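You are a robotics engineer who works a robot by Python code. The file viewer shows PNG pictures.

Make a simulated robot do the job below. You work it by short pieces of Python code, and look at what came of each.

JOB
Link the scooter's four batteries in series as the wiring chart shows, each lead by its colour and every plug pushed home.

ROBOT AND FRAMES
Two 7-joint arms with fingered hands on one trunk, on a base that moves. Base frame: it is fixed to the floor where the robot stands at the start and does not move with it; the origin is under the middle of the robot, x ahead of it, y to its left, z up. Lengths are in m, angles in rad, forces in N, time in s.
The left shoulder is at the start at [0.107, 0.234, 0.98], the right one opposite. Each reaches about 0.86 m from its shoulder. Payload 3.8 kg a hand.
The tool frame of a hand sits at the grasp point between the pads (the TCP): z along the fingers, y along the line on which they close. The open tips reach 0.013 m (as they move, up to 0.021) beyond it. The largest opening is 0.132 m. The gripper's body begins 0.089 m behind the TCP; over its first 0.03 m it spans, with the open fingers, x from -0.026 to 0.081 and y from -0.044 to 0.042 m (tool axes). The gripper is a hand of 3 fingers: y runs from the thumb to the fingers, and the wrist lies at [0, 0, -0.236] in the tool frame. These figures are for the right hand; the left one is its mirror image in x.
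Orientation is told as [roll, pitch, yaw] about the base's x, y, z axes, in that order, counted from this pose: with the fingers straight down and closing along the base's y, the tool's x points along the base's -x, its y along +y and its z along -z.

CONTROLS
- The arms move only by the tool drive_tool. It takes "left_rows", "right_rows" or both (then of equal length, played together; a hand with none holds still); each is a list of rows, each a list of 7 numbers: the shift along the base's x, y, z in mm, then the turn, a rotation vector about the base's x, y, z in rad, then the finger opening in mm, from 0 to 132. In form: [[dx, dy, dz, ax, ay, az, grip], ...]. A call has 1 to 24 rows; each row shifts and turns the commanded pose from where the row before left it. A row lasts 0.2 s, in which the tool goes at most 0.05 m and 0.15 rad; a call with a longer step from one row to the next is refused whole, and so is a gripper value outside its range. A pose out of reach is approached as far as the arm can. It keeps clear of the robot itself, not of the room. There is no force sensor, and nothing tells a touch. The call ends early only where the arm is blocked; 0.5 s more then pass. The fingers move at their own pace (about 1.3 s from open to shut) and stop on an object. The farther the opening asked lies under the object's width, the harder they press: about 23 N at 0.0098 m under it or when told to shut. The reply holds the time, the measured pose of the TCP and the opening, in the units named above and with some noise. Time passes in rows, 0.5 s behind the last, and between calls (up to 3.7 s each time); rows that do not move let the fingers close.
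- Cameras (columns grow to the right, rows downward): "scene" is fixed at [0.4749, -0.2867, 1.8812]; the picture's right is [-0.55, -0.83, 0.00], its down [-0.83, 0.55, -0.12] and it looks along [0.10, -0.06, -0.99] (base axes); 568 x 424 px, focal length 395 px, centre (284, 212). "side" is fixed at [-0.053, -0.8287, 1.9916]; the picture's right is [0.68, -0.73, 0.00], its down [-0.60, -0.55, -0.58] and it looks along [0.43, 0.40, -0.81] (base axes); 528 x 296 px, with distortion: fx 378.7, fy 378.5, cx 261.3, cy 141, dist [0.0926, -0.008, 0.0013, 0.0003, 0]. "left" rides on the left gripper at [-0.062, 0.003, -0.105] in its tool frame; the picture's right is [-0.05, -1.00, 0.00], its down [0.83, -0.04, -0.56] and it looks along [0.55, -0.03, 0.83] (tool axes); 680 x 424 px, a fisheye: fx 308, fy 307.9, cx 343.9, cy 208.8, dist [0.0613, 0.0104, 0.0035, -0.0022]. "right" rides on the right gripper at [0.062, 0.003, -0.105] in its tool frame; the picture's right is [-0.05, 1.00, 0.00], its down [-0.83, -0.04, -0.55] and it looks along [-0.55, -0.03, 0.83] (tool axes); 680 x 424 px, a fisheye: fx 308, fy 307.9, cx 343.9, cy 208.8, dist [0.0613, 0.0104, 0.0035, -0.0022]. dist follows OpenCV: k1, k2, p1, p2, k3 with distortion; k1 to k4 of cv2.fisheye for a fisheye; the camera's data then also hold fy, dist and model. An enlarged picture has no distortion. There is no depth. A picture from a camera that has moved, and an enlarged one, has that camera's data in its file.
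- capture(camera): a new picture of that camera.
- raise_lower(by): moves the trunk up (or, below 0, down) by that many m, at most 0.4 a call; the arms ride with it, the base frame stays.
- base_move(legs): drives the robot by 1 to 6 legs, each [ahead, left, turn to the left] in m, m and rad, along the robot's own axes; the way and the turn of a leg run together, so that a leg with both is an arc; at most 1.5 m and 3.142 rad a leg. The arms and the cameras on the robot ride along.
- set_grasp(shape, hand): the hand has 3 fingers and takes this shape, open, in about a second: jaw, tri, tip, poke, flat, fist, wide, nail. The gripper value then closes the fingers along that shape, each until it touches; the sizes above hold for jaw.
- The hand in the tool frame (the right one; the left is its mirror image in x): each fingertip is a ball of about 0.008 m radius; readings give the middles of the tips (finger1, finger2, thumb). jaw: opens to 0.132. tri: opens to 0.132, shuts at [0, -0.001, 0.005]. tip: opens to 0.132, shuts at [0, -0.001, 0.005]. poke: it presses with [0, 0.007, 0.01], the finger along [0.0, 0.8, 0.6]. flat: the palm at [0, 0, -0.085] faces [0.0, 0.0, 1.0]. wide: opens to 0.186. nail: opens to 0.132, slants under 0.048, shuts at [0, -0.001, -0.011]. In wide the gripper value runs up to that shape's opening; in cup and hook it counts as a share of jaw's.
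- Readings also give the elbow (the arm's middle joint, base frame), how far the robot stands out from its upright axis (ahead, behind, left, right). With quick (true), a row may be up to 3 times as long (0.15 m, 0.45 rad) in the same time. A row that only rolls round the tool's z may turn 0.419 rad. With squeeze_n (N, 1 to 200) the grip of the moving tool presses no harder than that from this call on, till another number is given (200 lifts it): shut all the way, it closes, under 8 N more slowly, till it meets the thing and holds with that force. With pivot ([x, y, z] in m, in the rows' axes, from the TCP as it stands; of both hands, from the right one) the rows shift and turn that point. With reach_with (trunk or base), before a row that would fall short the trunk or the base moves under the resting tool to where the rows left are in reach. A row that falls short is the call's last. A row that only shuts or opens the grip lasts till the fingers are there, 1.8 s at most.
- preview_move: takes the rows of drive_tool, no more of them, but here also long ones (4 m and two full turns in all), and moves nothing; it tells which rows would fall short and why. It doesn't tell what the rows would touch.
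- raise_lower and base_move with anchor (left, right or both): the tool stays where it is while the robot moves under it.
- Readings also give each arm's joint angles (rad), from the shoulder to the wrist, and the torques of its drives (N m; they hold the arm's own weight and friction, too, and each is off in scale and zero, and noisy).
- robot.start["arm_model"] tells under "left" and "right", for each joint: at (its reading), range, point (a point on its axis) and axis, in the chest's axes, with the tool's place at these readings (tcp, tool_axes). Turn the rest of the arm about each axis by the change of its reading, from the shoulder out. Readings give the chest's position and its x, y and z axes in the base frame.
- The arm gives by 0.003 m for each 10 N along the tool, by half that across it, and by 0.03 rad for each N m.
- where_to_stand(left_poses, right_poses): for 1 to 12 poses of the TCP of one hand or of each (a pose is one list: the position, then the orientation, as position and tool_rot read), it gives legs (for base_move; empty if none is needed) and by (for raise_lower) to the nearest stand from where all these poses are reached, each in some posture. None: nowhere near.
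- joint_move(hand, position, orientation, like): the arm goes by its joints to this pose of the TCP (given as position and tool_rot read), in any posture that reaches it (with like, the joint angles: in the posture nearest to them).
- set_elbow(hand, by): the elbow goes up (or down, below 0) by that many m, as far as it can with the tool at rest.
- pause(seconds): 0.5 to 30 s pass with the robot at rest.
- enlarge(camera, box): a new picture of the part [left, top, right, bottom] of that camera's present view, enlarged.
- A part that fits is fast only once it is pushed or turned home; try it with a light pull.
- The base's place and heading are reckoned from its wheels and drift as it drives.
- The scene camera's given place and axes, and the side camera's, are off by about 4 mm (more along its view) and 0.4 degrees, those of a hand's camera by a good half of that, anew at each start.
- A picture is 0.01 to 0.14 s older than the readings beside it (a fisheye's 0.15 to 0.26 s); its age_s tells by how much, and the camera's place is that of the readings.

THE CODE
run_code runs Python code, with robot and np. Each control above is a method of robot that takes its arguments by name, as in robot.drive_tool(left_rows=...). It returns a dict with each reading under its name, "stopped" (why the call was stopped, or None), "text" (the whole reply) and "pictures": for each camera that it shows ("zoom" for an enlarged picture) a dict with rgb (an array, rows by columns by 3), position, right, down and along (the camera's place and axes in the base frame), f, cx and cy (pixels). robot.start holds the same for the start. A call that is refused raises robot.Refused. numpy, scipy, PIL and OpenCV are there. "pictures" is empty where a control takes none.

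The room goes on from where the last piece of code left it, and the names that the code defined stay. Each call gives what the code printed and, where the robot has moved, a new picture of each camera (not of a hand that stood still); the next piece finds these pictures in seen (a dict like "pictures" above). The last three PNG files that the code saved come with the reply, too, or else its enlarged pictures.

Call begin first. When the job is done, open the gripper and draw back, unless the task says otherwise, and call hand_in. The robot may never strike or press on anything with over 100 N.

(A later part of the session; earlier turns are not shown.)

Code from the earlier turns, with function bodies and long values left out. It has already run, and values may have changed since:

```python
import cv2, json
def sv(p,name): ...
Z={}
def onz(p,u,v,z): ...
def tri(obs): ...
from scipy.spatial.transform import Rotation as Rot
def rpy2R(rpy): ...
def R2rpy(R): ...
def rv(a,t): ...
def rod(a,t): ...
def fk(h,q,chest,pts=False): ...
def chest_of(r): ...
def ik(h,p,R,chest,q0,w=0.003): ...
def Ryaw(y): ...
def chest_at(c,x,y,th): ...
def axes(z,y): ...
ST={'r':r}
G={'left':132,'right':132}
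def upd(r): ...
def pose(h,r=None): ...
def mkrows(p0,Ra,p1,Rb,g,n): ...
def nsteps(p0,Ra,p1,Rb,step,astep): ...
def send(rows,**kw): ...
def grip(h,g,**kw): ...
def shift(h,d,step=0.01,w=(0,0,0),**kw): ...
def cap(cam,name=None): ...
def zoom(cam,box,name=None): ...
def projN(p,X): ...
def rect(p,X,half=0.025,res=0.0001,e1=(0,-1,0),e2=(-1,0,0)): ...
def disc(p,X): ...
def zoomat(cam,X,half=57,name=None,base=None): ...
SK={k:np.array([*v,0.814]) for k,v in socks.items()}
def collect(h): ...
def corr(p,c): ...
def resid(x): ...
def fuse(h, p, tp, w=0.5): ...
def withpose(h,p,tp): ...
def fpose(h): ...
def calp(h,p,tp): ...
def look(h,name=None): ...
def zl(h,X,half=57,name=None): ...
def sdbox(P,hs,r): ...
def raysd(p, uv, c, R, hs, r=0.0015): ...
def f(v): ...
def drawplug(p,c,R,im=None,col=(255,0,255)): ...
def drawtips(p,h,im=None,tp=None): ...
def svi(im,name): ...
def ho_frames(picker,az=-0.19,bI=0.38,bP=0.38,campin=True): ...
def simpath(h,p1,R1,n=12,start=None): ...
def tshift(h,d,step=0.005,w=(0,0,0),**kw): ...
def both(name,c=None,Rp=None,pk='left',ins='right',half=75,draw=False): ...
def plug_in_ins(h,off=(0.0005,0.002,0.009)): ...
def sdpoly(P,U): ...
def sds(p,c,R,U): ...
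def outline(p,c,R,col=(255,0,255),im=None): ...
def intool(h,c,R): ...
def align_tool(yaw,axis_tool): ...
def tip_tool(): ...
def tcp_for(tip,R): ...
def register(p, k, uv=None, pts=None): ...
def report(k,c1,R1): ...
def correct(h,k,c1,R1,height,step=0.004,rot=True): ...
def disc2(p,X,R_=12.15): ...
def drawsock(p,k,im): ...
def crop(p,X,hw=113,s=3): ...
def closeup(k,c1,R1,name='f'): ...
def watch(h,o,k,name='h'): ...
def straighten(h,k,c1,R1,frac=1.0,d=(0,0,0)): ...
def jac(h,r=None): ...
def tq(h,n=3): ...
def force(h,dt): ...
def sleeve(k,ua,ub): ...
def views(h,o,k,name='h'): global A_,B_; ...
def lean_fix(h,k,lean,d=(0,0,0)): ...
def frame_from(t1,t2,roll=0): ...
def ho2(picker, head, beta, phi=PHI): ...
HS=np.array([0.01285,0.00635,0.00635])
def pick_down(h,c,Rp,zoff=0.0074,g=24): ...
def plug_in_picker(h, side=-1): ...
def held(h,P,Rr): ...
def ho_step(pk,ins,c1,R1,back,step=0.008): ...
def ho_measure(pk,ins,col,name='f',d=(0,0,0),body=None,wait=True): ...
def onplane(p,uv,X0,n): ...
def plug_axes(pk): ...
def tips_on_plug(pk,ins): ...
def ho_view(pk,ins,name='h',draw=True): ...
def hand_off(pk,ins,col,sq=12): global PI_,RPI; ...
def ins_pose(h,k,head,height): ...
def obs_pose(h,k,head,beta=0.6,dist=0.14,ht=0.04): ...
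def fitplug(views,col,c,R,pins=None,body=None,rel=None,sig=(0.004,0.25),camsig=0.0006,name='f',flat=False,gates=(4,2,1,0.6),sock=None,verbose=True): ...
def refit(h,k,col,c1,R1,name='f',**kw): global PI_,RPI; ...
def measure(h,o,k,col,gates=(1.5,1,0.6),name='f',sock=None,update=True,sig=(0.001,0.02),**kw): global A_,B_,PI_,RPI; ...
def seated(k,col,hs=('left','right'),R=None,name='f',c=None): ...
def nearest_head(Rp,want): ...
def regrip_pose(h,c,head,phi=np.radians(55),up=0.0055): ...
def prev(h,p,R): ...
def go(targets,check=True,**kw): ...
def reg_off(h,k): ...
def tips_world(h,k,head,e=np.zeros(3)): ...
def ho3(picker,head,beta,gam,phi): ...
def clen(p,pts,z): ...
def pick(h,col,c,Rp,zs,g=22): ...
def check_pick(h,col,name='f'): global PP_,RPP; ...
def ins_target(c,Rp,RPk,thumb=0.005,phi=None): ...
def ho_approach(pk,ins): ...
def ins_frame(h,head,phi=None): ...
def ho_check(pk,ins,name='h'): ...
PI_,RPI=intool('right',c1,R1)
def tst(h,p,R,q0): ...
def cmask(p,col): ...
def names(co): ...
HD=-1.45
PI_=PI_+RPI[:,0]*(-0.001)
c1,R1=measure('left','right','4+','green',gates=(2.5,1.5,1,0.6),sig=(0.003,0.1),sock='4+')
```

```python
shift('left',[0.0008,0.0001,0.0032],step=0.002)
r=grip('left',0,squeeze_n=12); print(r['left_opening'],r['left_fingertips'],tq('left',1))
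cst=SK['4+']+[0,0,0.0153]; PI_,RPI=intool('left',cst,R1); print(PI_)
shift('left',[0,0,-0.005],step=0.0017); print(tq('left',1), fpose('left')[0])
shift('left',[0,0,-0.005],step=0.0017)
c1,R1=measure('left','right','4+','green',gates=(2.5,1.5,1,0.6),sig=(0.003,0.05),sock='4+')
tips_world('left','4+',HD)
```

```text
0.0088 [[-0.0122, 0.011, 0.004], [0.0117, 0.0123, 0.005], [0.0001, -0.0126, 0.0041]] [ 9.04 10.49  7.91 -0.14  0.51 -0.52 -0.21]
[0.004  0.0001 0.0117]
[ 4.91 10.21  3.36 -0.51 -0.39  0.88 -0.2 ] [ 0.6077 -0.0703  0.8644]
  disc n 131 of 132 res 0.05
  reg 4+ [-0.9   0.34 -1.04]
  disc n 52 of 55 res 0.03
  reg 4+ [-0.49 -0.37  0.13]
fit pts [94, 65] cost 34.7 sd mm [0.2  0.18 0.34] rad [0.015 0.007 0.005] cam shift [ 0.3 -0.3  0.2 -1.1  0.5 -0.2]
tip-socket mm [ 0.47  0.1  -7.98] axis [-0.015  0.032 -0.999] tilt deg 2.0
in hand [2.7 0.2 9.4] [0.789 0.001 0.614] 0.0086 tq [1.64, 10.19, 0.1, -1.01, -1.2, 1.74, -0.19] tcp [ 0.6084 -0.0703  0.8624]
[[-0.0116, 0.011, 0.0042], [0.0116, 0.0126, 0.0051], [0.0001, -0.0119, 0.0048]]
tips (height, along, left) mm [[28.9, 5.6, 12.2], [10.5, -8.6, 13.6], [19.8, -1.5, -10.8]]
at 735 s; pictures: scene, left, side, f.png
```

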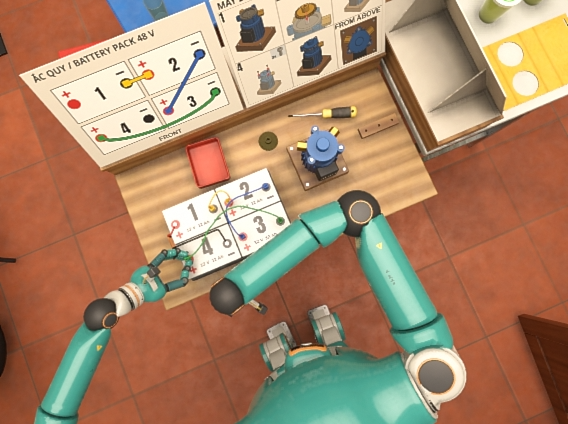

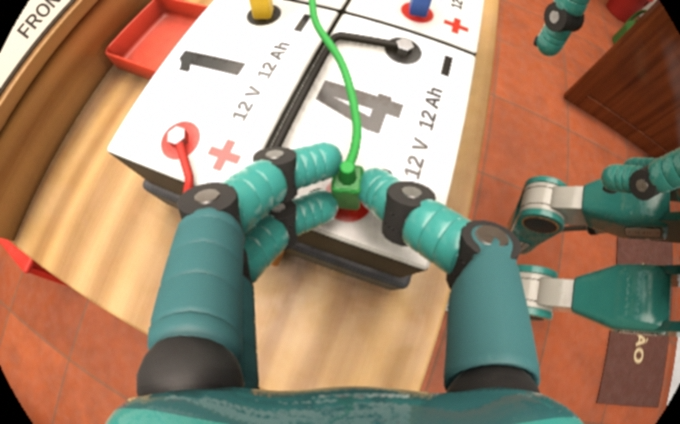

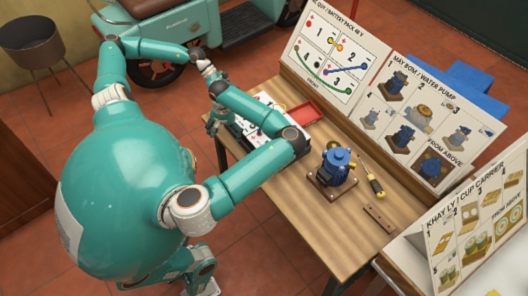

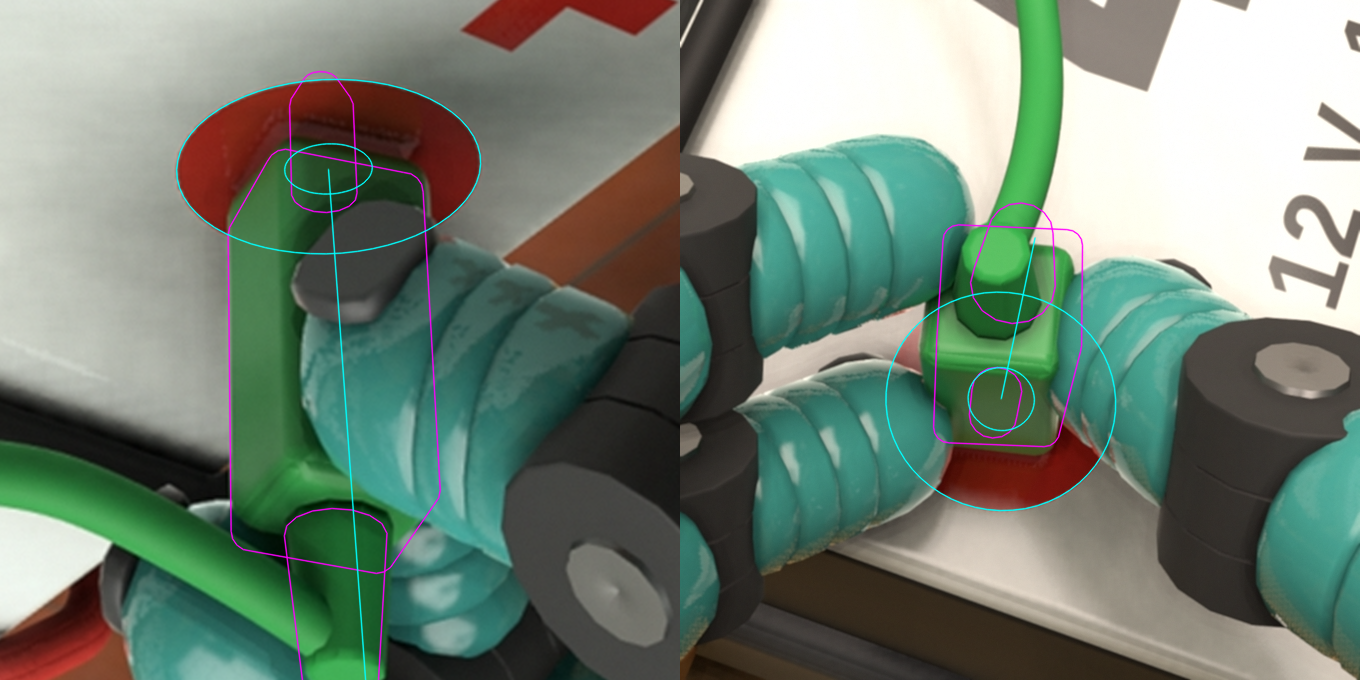

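```python
Q=Rot.from_rotvec([0.0,0.07,0]).as_matrix(); Rg=Q@rv(np.cross(R1[:,0],[0,0,-1.]),0.035)@R1; cg=SK['4+']-Rg[:,0]*0.0138; print(Rg[:,0])
c1,R1=refit('left','4+','green',cg,Rg,sock='4+',body={1:[(920,345),(1074,270),(1045,452),(1000,454)],0:[(300,139),(380,154),(229,215),(233,500)]},rel={1:[(962,255)]},gates=(1.5,1,0.6))
```

```text
[-0.0701  0.0004 -0.9975]
fit pts [84, 54] cost 34.4 sd mm [0.15 0.14 0.22] rad [0.011 0.004 0.004] cam shift [ 0.  -0.2 -0.1 -0.3  0.   0.1]
tip-socket mm [-0.04  0.43 -9.24] axis [-0.053  0.015 -0.998] tilt deg 3.2
in hand [4.1 0.6 9.7] [ 0.781 -0.039  0.623]
at 735 s; pictures: f.png
```

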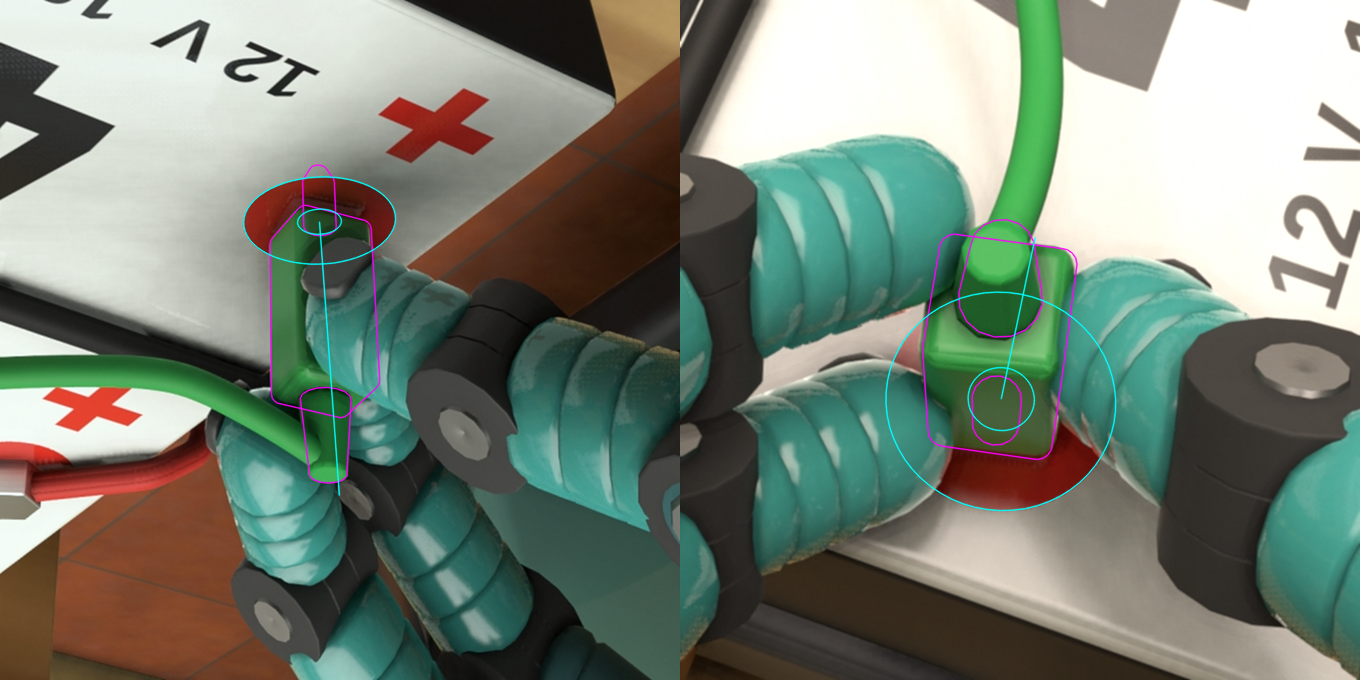

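```python
lean_fix('left','4+',(0.03,-0.008),d=(-0.0008,0.0002,0))
shift('left',[0,0,-0.002],step=0.001)
c1,R1=measure('left','right','4+','green',gates=(1.5,1,0.6),sig=(0.002,0.05),sock='4+')
tips_world('left','4+',HD)
```

```text
disc n 129 of 130 res 0.05
  reg 4+ [-0.63  0.28 -0.7 ]
  disc n 55 of 58 res 0.05
  reg 4+ [ 0.67  0.03 -0.  ]
fit pts [86, 53] cost 18.6 sd mm [0.19 0.18 0.32] rad [0.014 0.009 0.006] cam shift [-0.1 -0.2 -0.3 -0.4 -0.3  0.3]
tip-socket mm [ 0.24  0.48 -9.18] axis [-0.016  0.017 -1.   ] tilt deg 1.3
in hand [3.8 0.5 9.5] [ 0.787 -0.03   0.616] 0.009 tq [0.63, 9.69, -0.65, -1.45, -1.38, 2.04, -0.2] tcp [ 0.6065 -0.0706  0.8622]
[[-0.0116, 0.011, 0.0042], [0.0116, 0.0126, 0.0051], [0.0001, -0.0119, 0.0048]]
tips (height, along, left) mm [[29.1, 5.6, 10.2], [10.5, -8.4, 12.1], [19.2, -1.4, -12.6]]
at 736 s; pictures: scene, side, f.png
```

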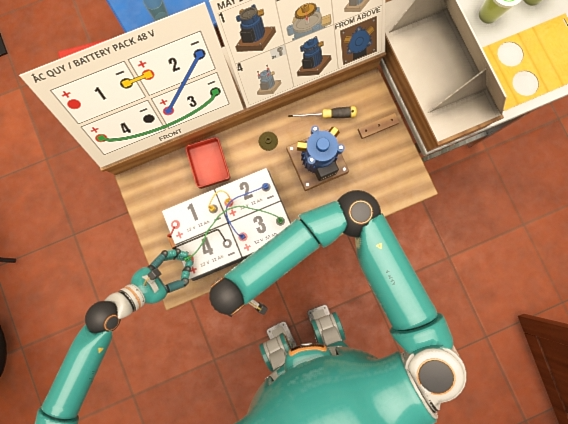

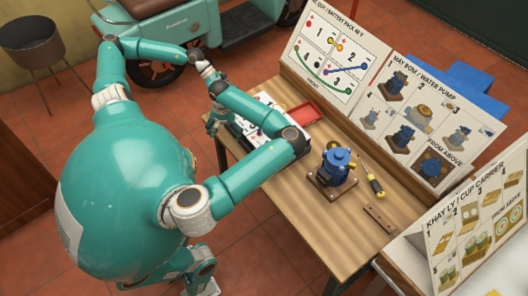

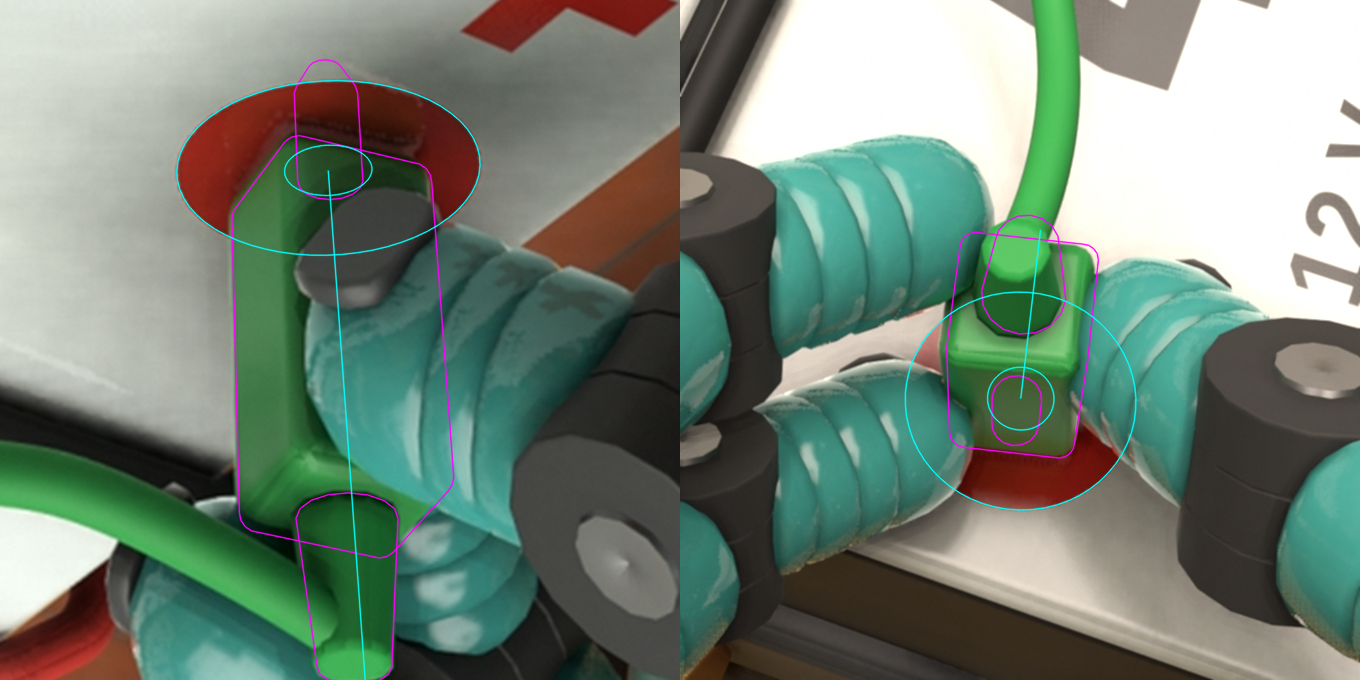

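```python
lean_fix('left','4+',(0.015,-0.008),d=(-0.0008,0.0001,0))
shift('left',[0,0,-0.002],step=0.001)
c1,R1=measure('left','right','4+','green',gates=(1.5,1,0.6),sig=(0.002,0.05),sock='4+')
tips_world('left','4+',HD)
```

```text
disc n 112 of 112 res 0.06
  reg 4+ [-0.27 -0.28 -0.6 ]
  disc n 58 of 60 res 0.04
  reg 4+ [ 1.1  -1.11  0.44]
fit pts [86, 53] cost 17.7 sd mm [0.19 0.18 0.33] rad [0.014 0.009 0.006] cam shift [-0.1 -0.3 -0.2 -0.4 -0.2  0.2]
tip-socket mm [ 0.47  0.45 -9.27] axis [ 0.02   0.013 -1.   ] tilt deg 1.4
in hand [3.8 0.7 9.7] [ 0.788 -0.014  0.616] 0.0091 tq [-0.54, 10.1, -1.74, -1.39, -1.47, 2.52, -0.19] tcp [ 0.6051 -0.0692  0.8616]
[[-0.0116, 0.011, 0.0042], [0.0116, 0.0126, 0.0051], [0.0001, -0.0119, 0.0048]]
tips (height, along, left) mm [[28.8, 3.9, 8.8], [10.2, -9.9, 11.0], [18.5, -2.9, -13.8]]
at 738 s; pictures: scene, side, f.png
```

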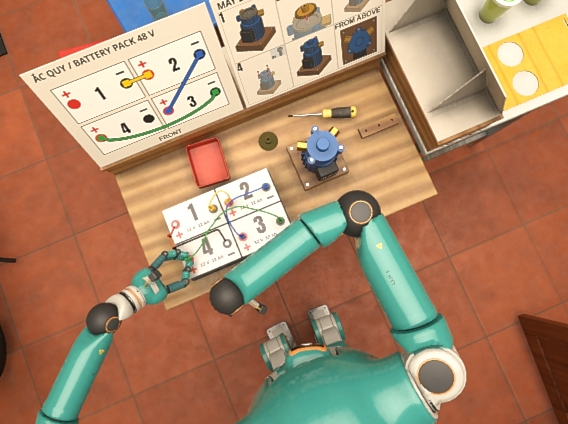

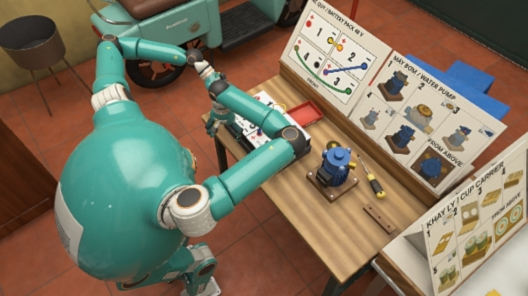

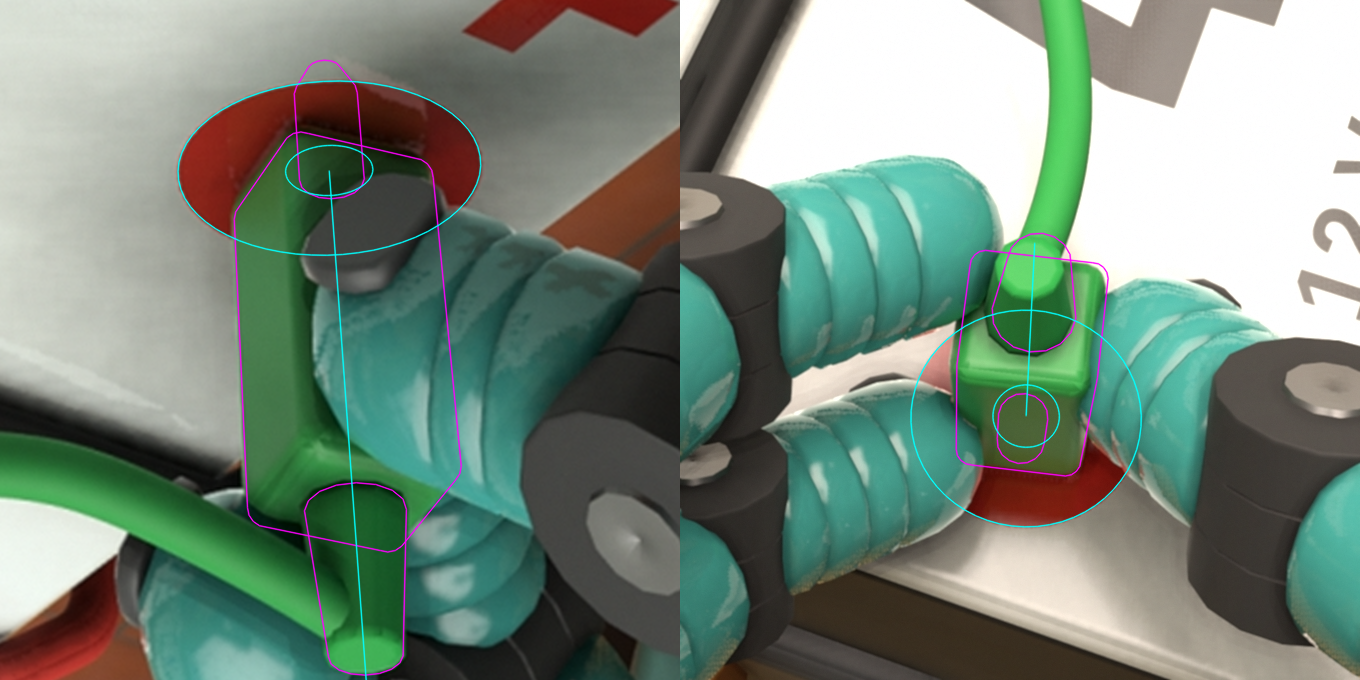

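```python
shift('left',[0,0,0.0085],step=0.002); print(tq('left',1), fpose('left')[0])
grip('left',16); grip('left',30); print(fpose('left')[0])
shift('left',[0,0,0.004],step=0.002)
tshift('left',[0,0,-0.06],step=0.008)
upd(robot.pause(seconds=0.5))
cs,Rs=seated('4+','green',R=R1)
c=zoomat('scene',[0.62,-0.2,0.85],half=80); sv(c,'c.png'); Z['c8']=c
```

```text
[ 5.6  10.6   4.46 -0.36 -0.05  0.82 -0.19] [ 0.6059 -0.069   0.8626]
[ 0.6054 -0.0692  0.8596]
  disc n 139 of 139 res 0.03
  reg 4+ [ 0.38 -0.24  0.15]
  disc n 133 of 133 res 0.03
  reg 4+ [-0.12 -0.19 -0.32]
4+ score 297 front face over the top mm 0.63
tip-socket mm [ 0.33 -0.06 -9.32] axis [ 0.009 -0.005 -1.   ] tilt deg 0.6
at 745 s; pictures: scene, left, side, f.png, c.png
```

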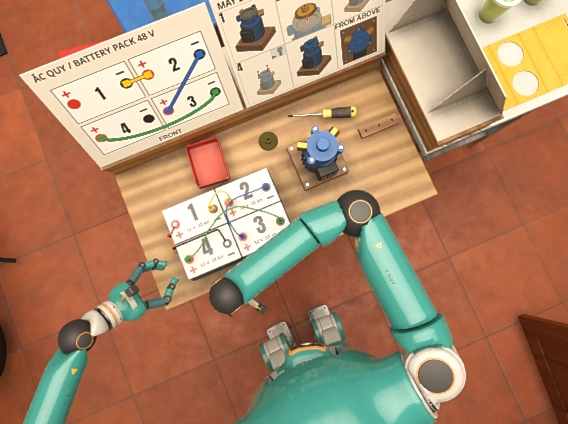

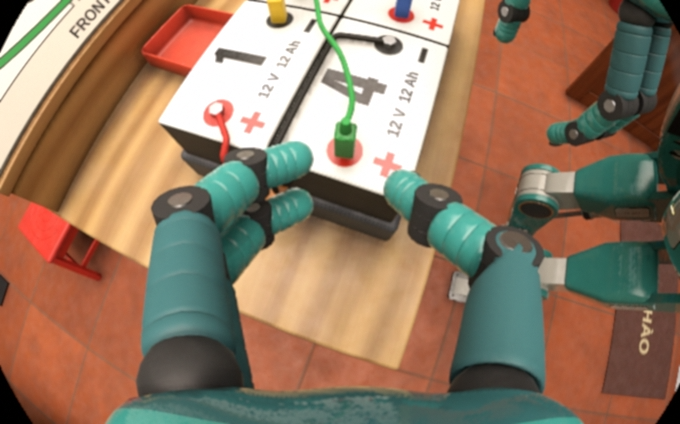

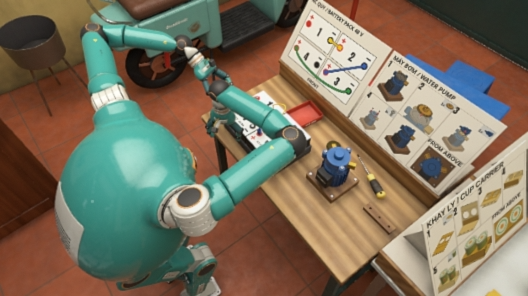

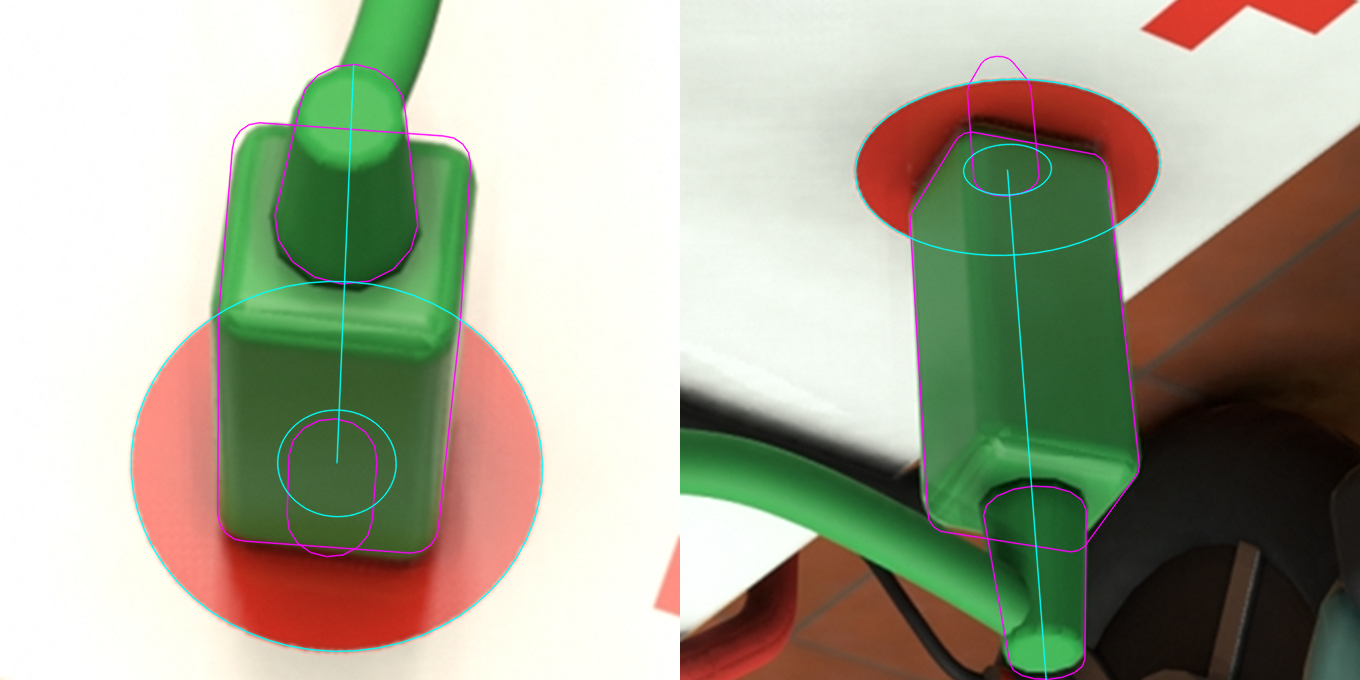

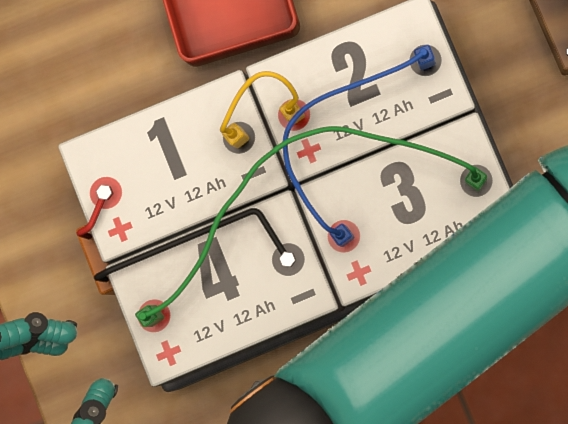

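```python
Rl=ins_frame('left',-1.4,np.pi/2-0.12)
P1=np.array([0.57,0.04,0.89]); P2=np.array([0.555,0.035,0.818])
print(prev('left',P1,Rl)[:200]); print(tst('left',P2,Rl,np.array(ST['r']['left_joint angles'])),ST['r']['left_elbow'])
simpath('left',P2,Rl)
```

```text
every row is in reach
[0.15, 0.68, 0.36, 1.79, -1.0, 1.31, -3.0] e0.0000 m0.00 [0.3552, 0.3554, 1.1038]
3 [ 0.26  1.56 -0.06  2.04 -0.76  0.71 -2.81] 0.0 0.19 [0.32 0.37 1.07]
6 [ 0.13  1.37  0.03  1.98 -0.7   0.78 -2.99] 0.0 0.01 [0.29 0.37 1.01]
9 [ 0.1   1.03  0.17  1.9  -0.86  1.02 -3.  ] 0.0 0.0 [0.25 0.34 0.92]
12 [ 0.15  0.66  0.36  1.79 -1.02  1.33 -3.  ] 0.0 0.0 [0.22 0.27 0.84]
at 745 s; pictures: scene, side
```

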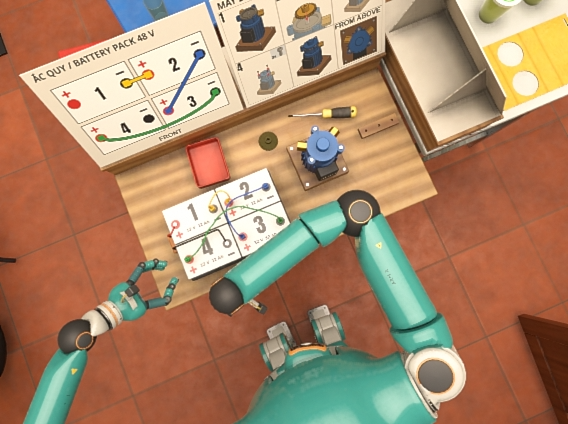

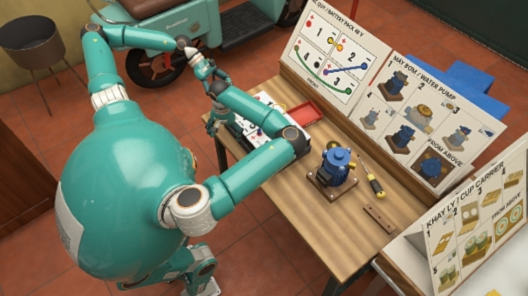

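```python
Rl=ins_frame('left',-1.3,np.pi/2-0.12)
go({'left':(P1,Rl)},step=0.015,astep=0.08)
go({'left':([0.55,0.035,0.82],Rl)},step=0.012,quiet=False); upd(robot.pause(seconds=0.5))
print(ST['r']['left_elbow'])
LV={}
ims=[]
for k in ('4+','3+','3-','1-','2+','2-'):
    z=zl('left',SK[k]+[0,0,0.016],half=45); LV[k]=z; print(k,np.linalg.norm(z['position']-SK[k]))
    ims.append(crop(z,SK[k]+[0,0,0.016],226,1)['rgb'])
svi(np.vstack([np.hstack(ims[:3]),np.hstack(ims[3:])]),'f')
```

```text
left at [0.5505 0.0329 0.8185] err mm [ 0.5 -2.1 -1.5] rad [ 0.006 -0.002 -0.004] q [0.08, 0.63, 0.38, 1.88, -1.05, 1.22, -2.97] open 0.0315
[0.1888, 0.2723, 0.838]
4+ 0.23013072423920058
3+ 0.36644974975919464
3- 0.46914224992705905
1- 0.37240259843046525
2+ 0.40915203576763126
2- 0.5031684082341467
at 749 s; pictures: scene, left, side, f.png
```

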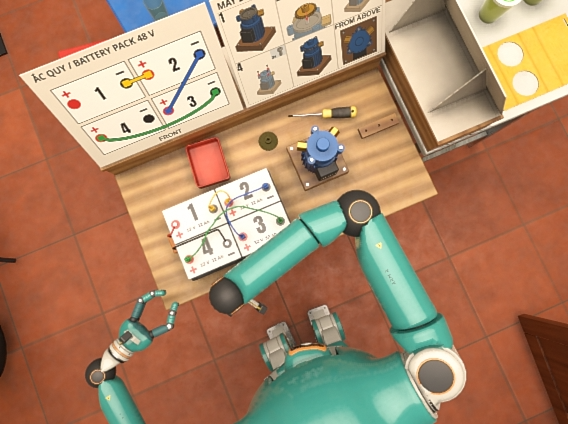

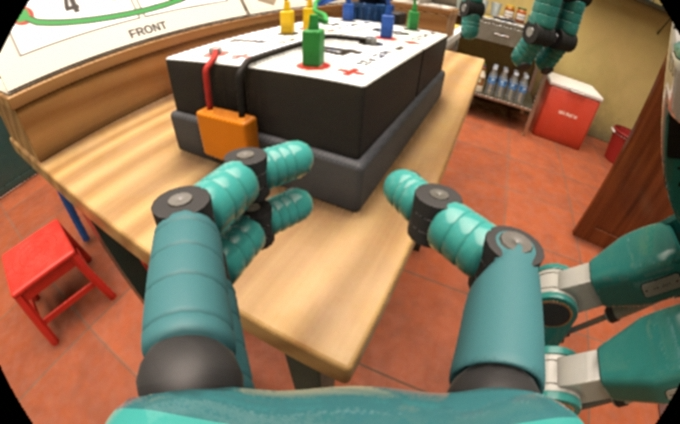

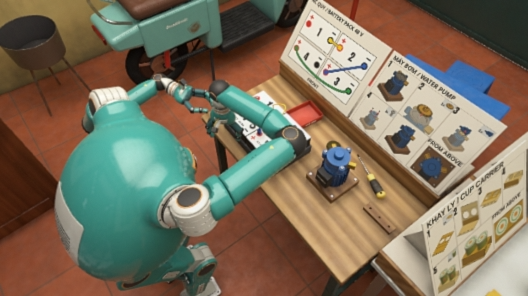

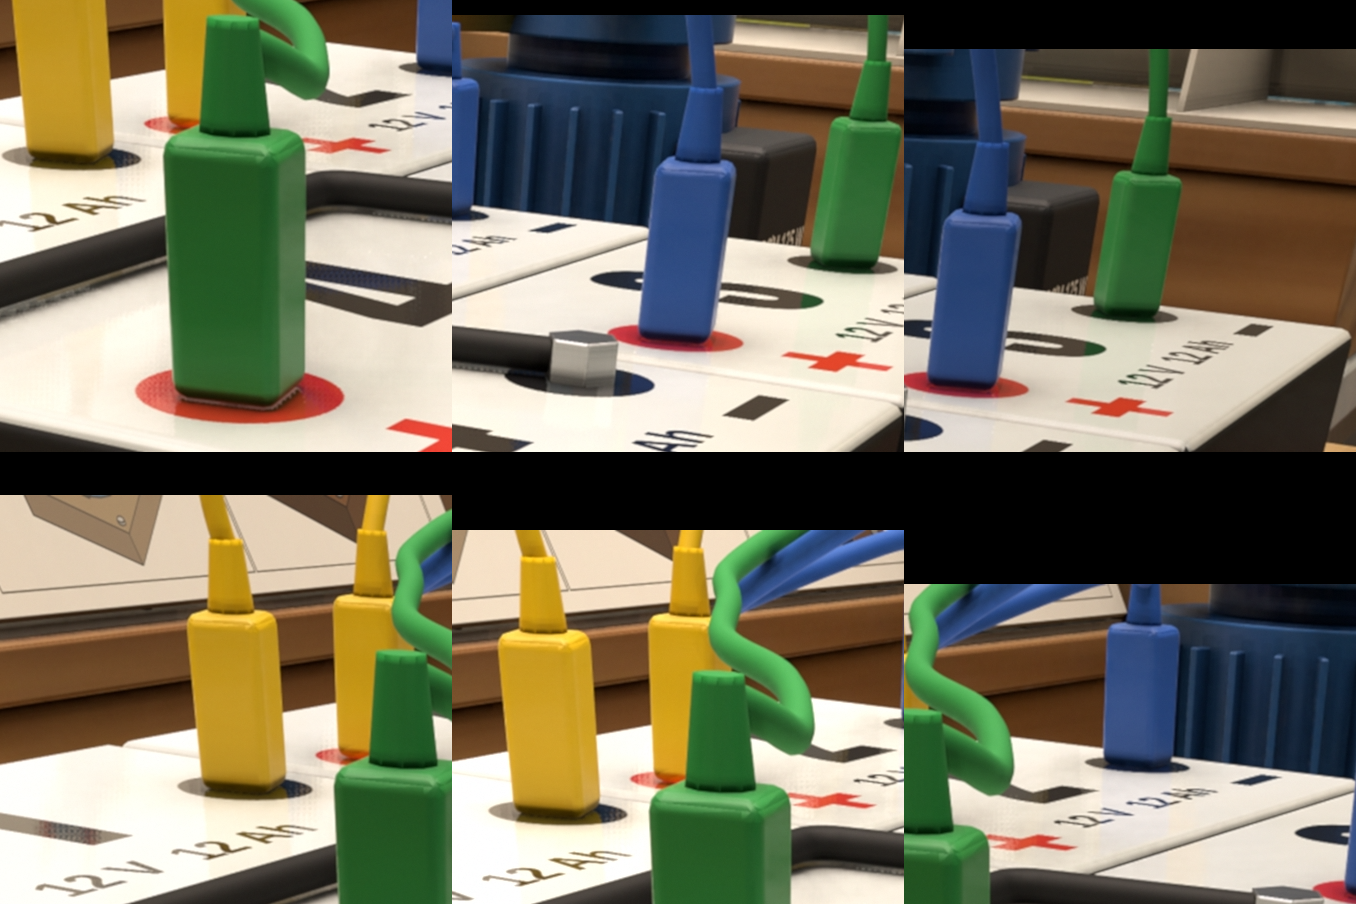

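```python
COL={'4+':'green','3+':'blue','3-':'green','1-':'yellow','2+':'yellow','2-':'blue'}
ims=[]
for k in ('4+','3+','3-','1-'):
    z=LV[k]
    try: q=register(z,k)
    except Exception as e: print(k,'no disc',e); q=z
    best=None
    for ro in (0,0.4,0.8,1.2):
        Rg=np.c_[[0,0,-1.],[np.cos(ro),np.sin(ro),0],np.cross([0,0,-1.],[np.cos(ro),np.sin(ro),0])]
        c1,R1=fitplug([q],COL[k],SK[k]+[0,0,0.013],Rg,camsig=0.00002,gates=(1.5,1,0.6),name=None,sock=k,sig=(0.002,0.15),verbose=False)
        m,_=cmask(q,COL[k]); cs,_=cv2.findContours(m,cv2.RETR_EXTERNAL,cv2.CHAIN_APPROX_NONE); U=np.vstack([t[:,0] for t in cs])[::2]+0.5
        b,rl,pn=sds(q,c1,R1,U); sc=(abs(np.minimum(b,rl))<0.25).sum()
        if best is None or sc>best[0]: best=(sc,c1,R1)
    sc,c1,R1=best; print(k,sc,'front face mm',round((c1[2]+R1[2,0]*HS[0]-SK[k][2])*1000,2),R1[:,0].round(3))
    ro=np.arctan2(R1[1,1],R1[0,1]); Rg=np.c_[[0,0,-1.],[np.cos(ro),np.sin(ro),0],np.cross([0,0,-1.],[np.cos(ro),np.sin(ro),0])]
    hw=225 if k=='4+' else 150; a=crop(q,SK[k]+[0,0,0.016],hw,2 if k=='4+' else 3)
    ims.append(drawsock(a,k,outline(a,SK[k]+[0,0,HS[0]],Rg))[:,200:700])
svi(np.hstack(ims[:2]),'f0'); svi(np.hstack(ims[2:]),'f1')
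```

```text
disc n 94 of 137 res 0.09
  reg 4+ [1.1  0.17 0.87]
4+ 353 front face mm -0.06 [-0.062  0.198 -0.978]
  disc n 100 of 133 res 0.12
  reg 3+ [1.69 0.13 0.6 ]
3+ 151 front face mm 0.9 [ 0.026 -0.001 -1.   ]
  disc n 91 of 144 res 0.12
  reg 3- [1.91 0.05 0.45]
3- 197 front face mm 0.38 [-0.009  0.118 -0.993]
  disc n 96 of 126 res 0.09
  reg 1- [1.72 0.71 0.49]
1- 241 front face mm 0.67 [-0.    -0.016 -1.   ]
at 749 s; pictures: f0.png, f1.png
```

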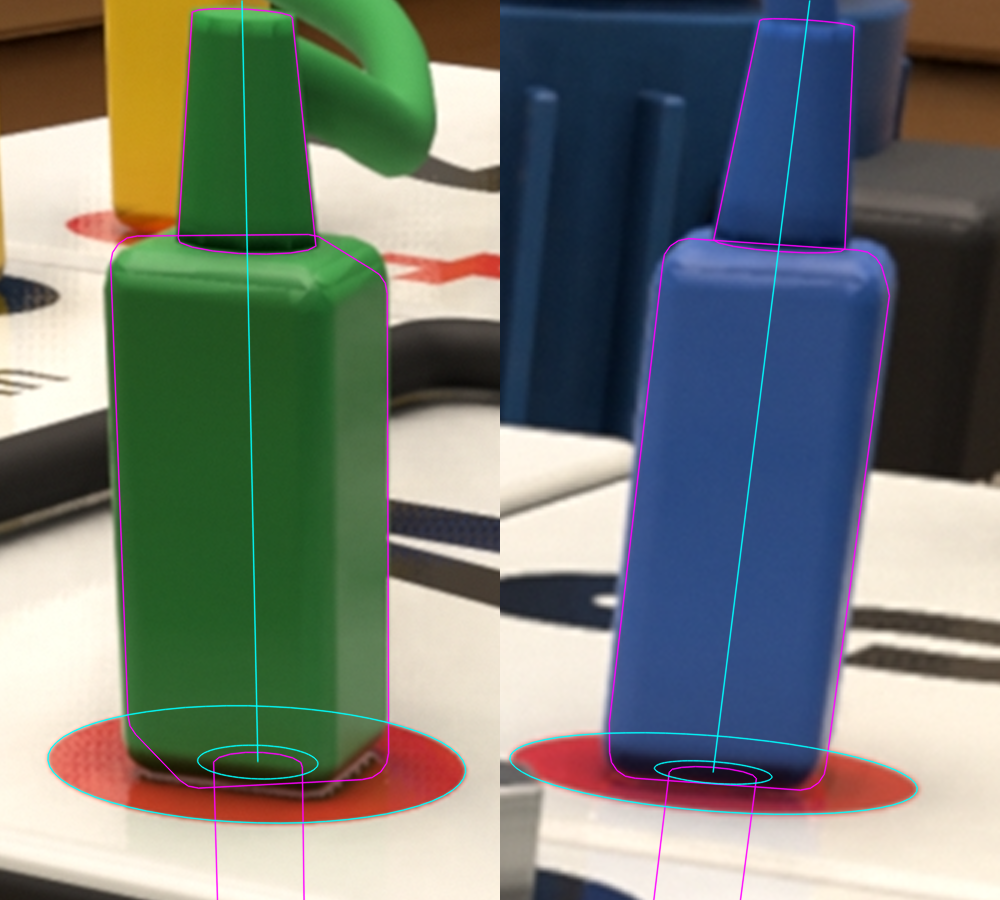

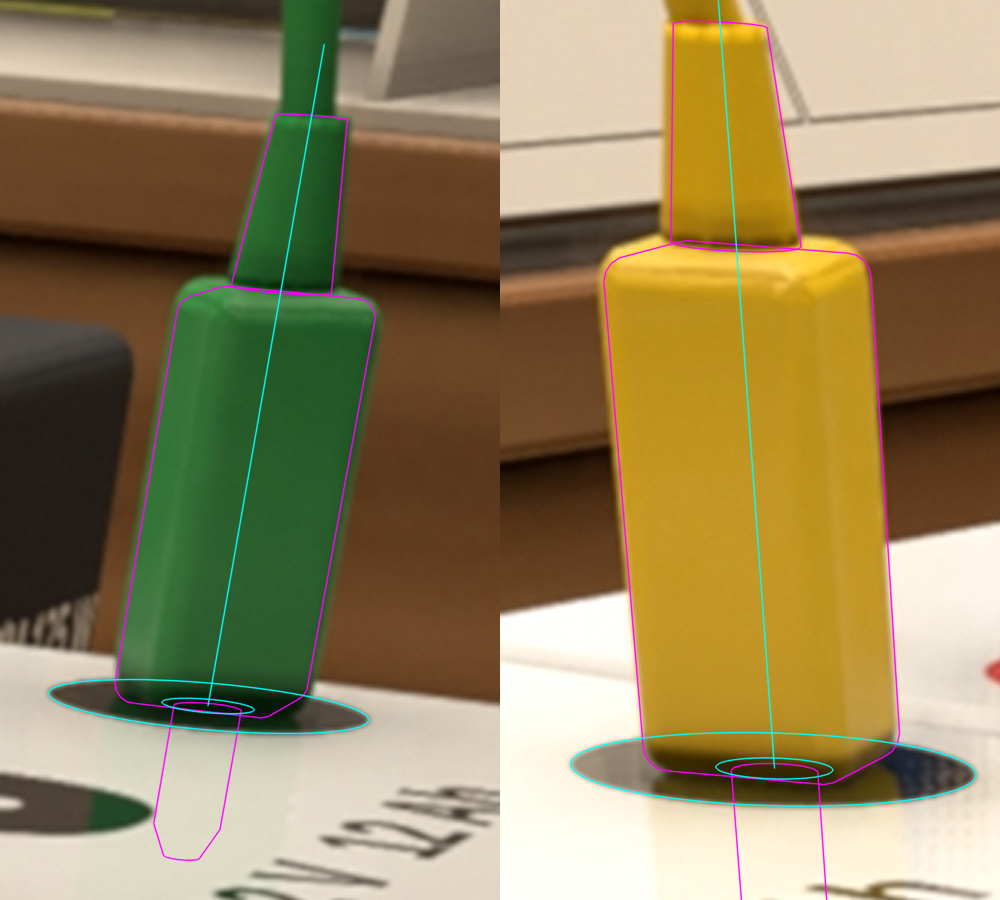

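```python
Rl=ins_frame('left',-1.25,np.pi/2-0.02)
tg=np.array([0.515,0.02,0.835]); print(prev('left',tg,Rl)[:120])
go({'left':(tg,Rl)},step=0.012,quiet=False); upd(robot.pause(seconds=0.5))
ims=[]
for k in ('2+','2-'):
    z=zl('left',SK[k]+[0,0,0.016],half=45)
    try: q=register(z,k)
    except Exception as e: print(k,'no disc',e); q=z
    ro=0.3; Rg=np.c_[[0,0,-1.],[np.cos(ro),np.sin(ro),0],np.cross([0,0,-1.],[np.cos(ro),np.sin(ro),0])]
    a=crop(q,SK[k]+[0,0,0.016],150,3)
    ims.append(drawsock(a,k,outline(a,SK[k]+[0,0,HS[0]],Rg))[:,200:700])
svi(np.hstack(ims),'f0')
```

```text
every row is in reach
left at [0.5164 0.0206 0.836 ] err mm [1.4 0.6 1. ] rad [-0.008  0.     0.004] q [-0.02, 0.48, 0.43, 2.0, -1.04, 1.21, -2.99] open 0.0315
  disc n 69 of 92 res 0.09
  reg 2+ [ 0.37  0.23 -0.22]
  disc n 81 of 139 res 0.11
  reg 2- [ 0.54  0.25 -0.43]
at 751 s; pictures: scene, left, side, f0.png
```

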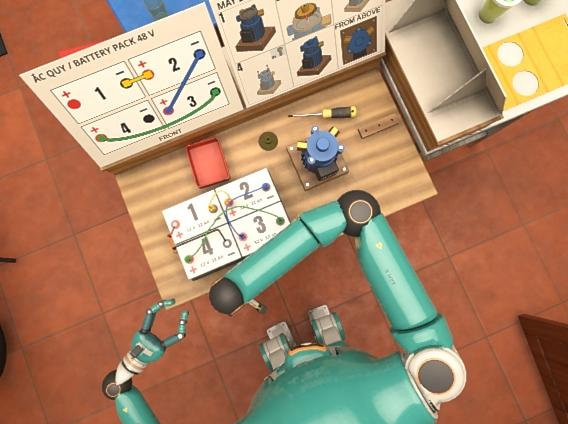

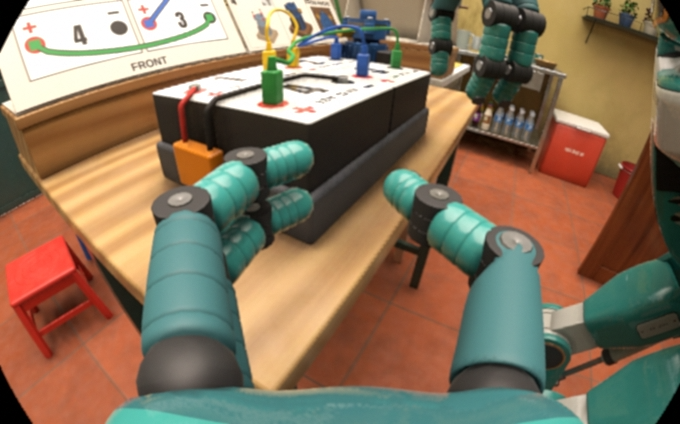

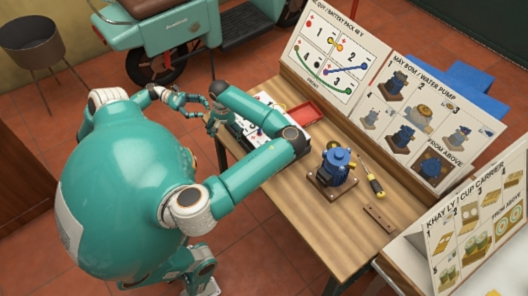

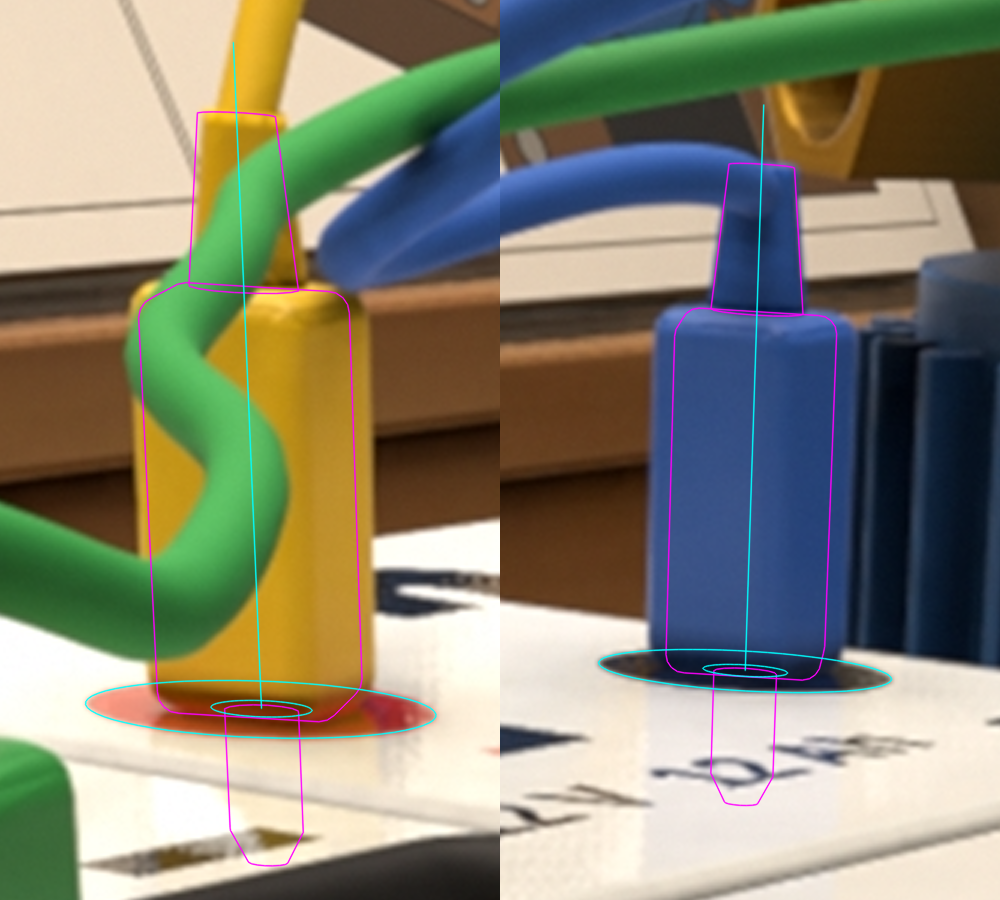

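```python
G['left']=60
go({'left':([0.53,0.05,0.93],ins_frame('left',-1.2,1.2))},step=0.015)
go({'left':([0.52,0.06,1.04],ins_frame('left',-1.1,0.8))},step=0.015)
go({'right':([0.445,-0.17,0.96],None)},step=0.015)
go({'right':([0.40,-0.44,1.04],Ryaw(0.0))})
go({'right':([0.36,-0.56,1.06],Ryaw(-0.3))})
upd(robot.pause(seconds=5))
s0=np.asarray(robot.start['pictures']['scene']['rgb']).astype('uint8'); s1=np.asarray(cap('scene')['rgb']).astype('uint8')
svi(cv2.resize(np.hstack([s0[0:320,20:540],s1[0:320,20:540]]),None,fx=1.4,fy=1.4,interpolation=cv2.INTER_CUBIC),'cmp')
c=zoomat('scene',[0.63,-0.21,0.85],half=80); sv(c,'c.png')
z=zoom('scene',[25,15,265,194]); sv(z,'chart.png')
print(ST['r']['left_position'],ST['r']['right_position'],ST['r']['left_opening'],ST['r']['right_opening'])
```

```text
[0.5207, 0.0578, 1.04] [0.3583, -0.559, 1.0604] 0.0603 0.0793
at 766 s; pictures: scene, right, left, side, cmp.png, c.png, chart.png
```

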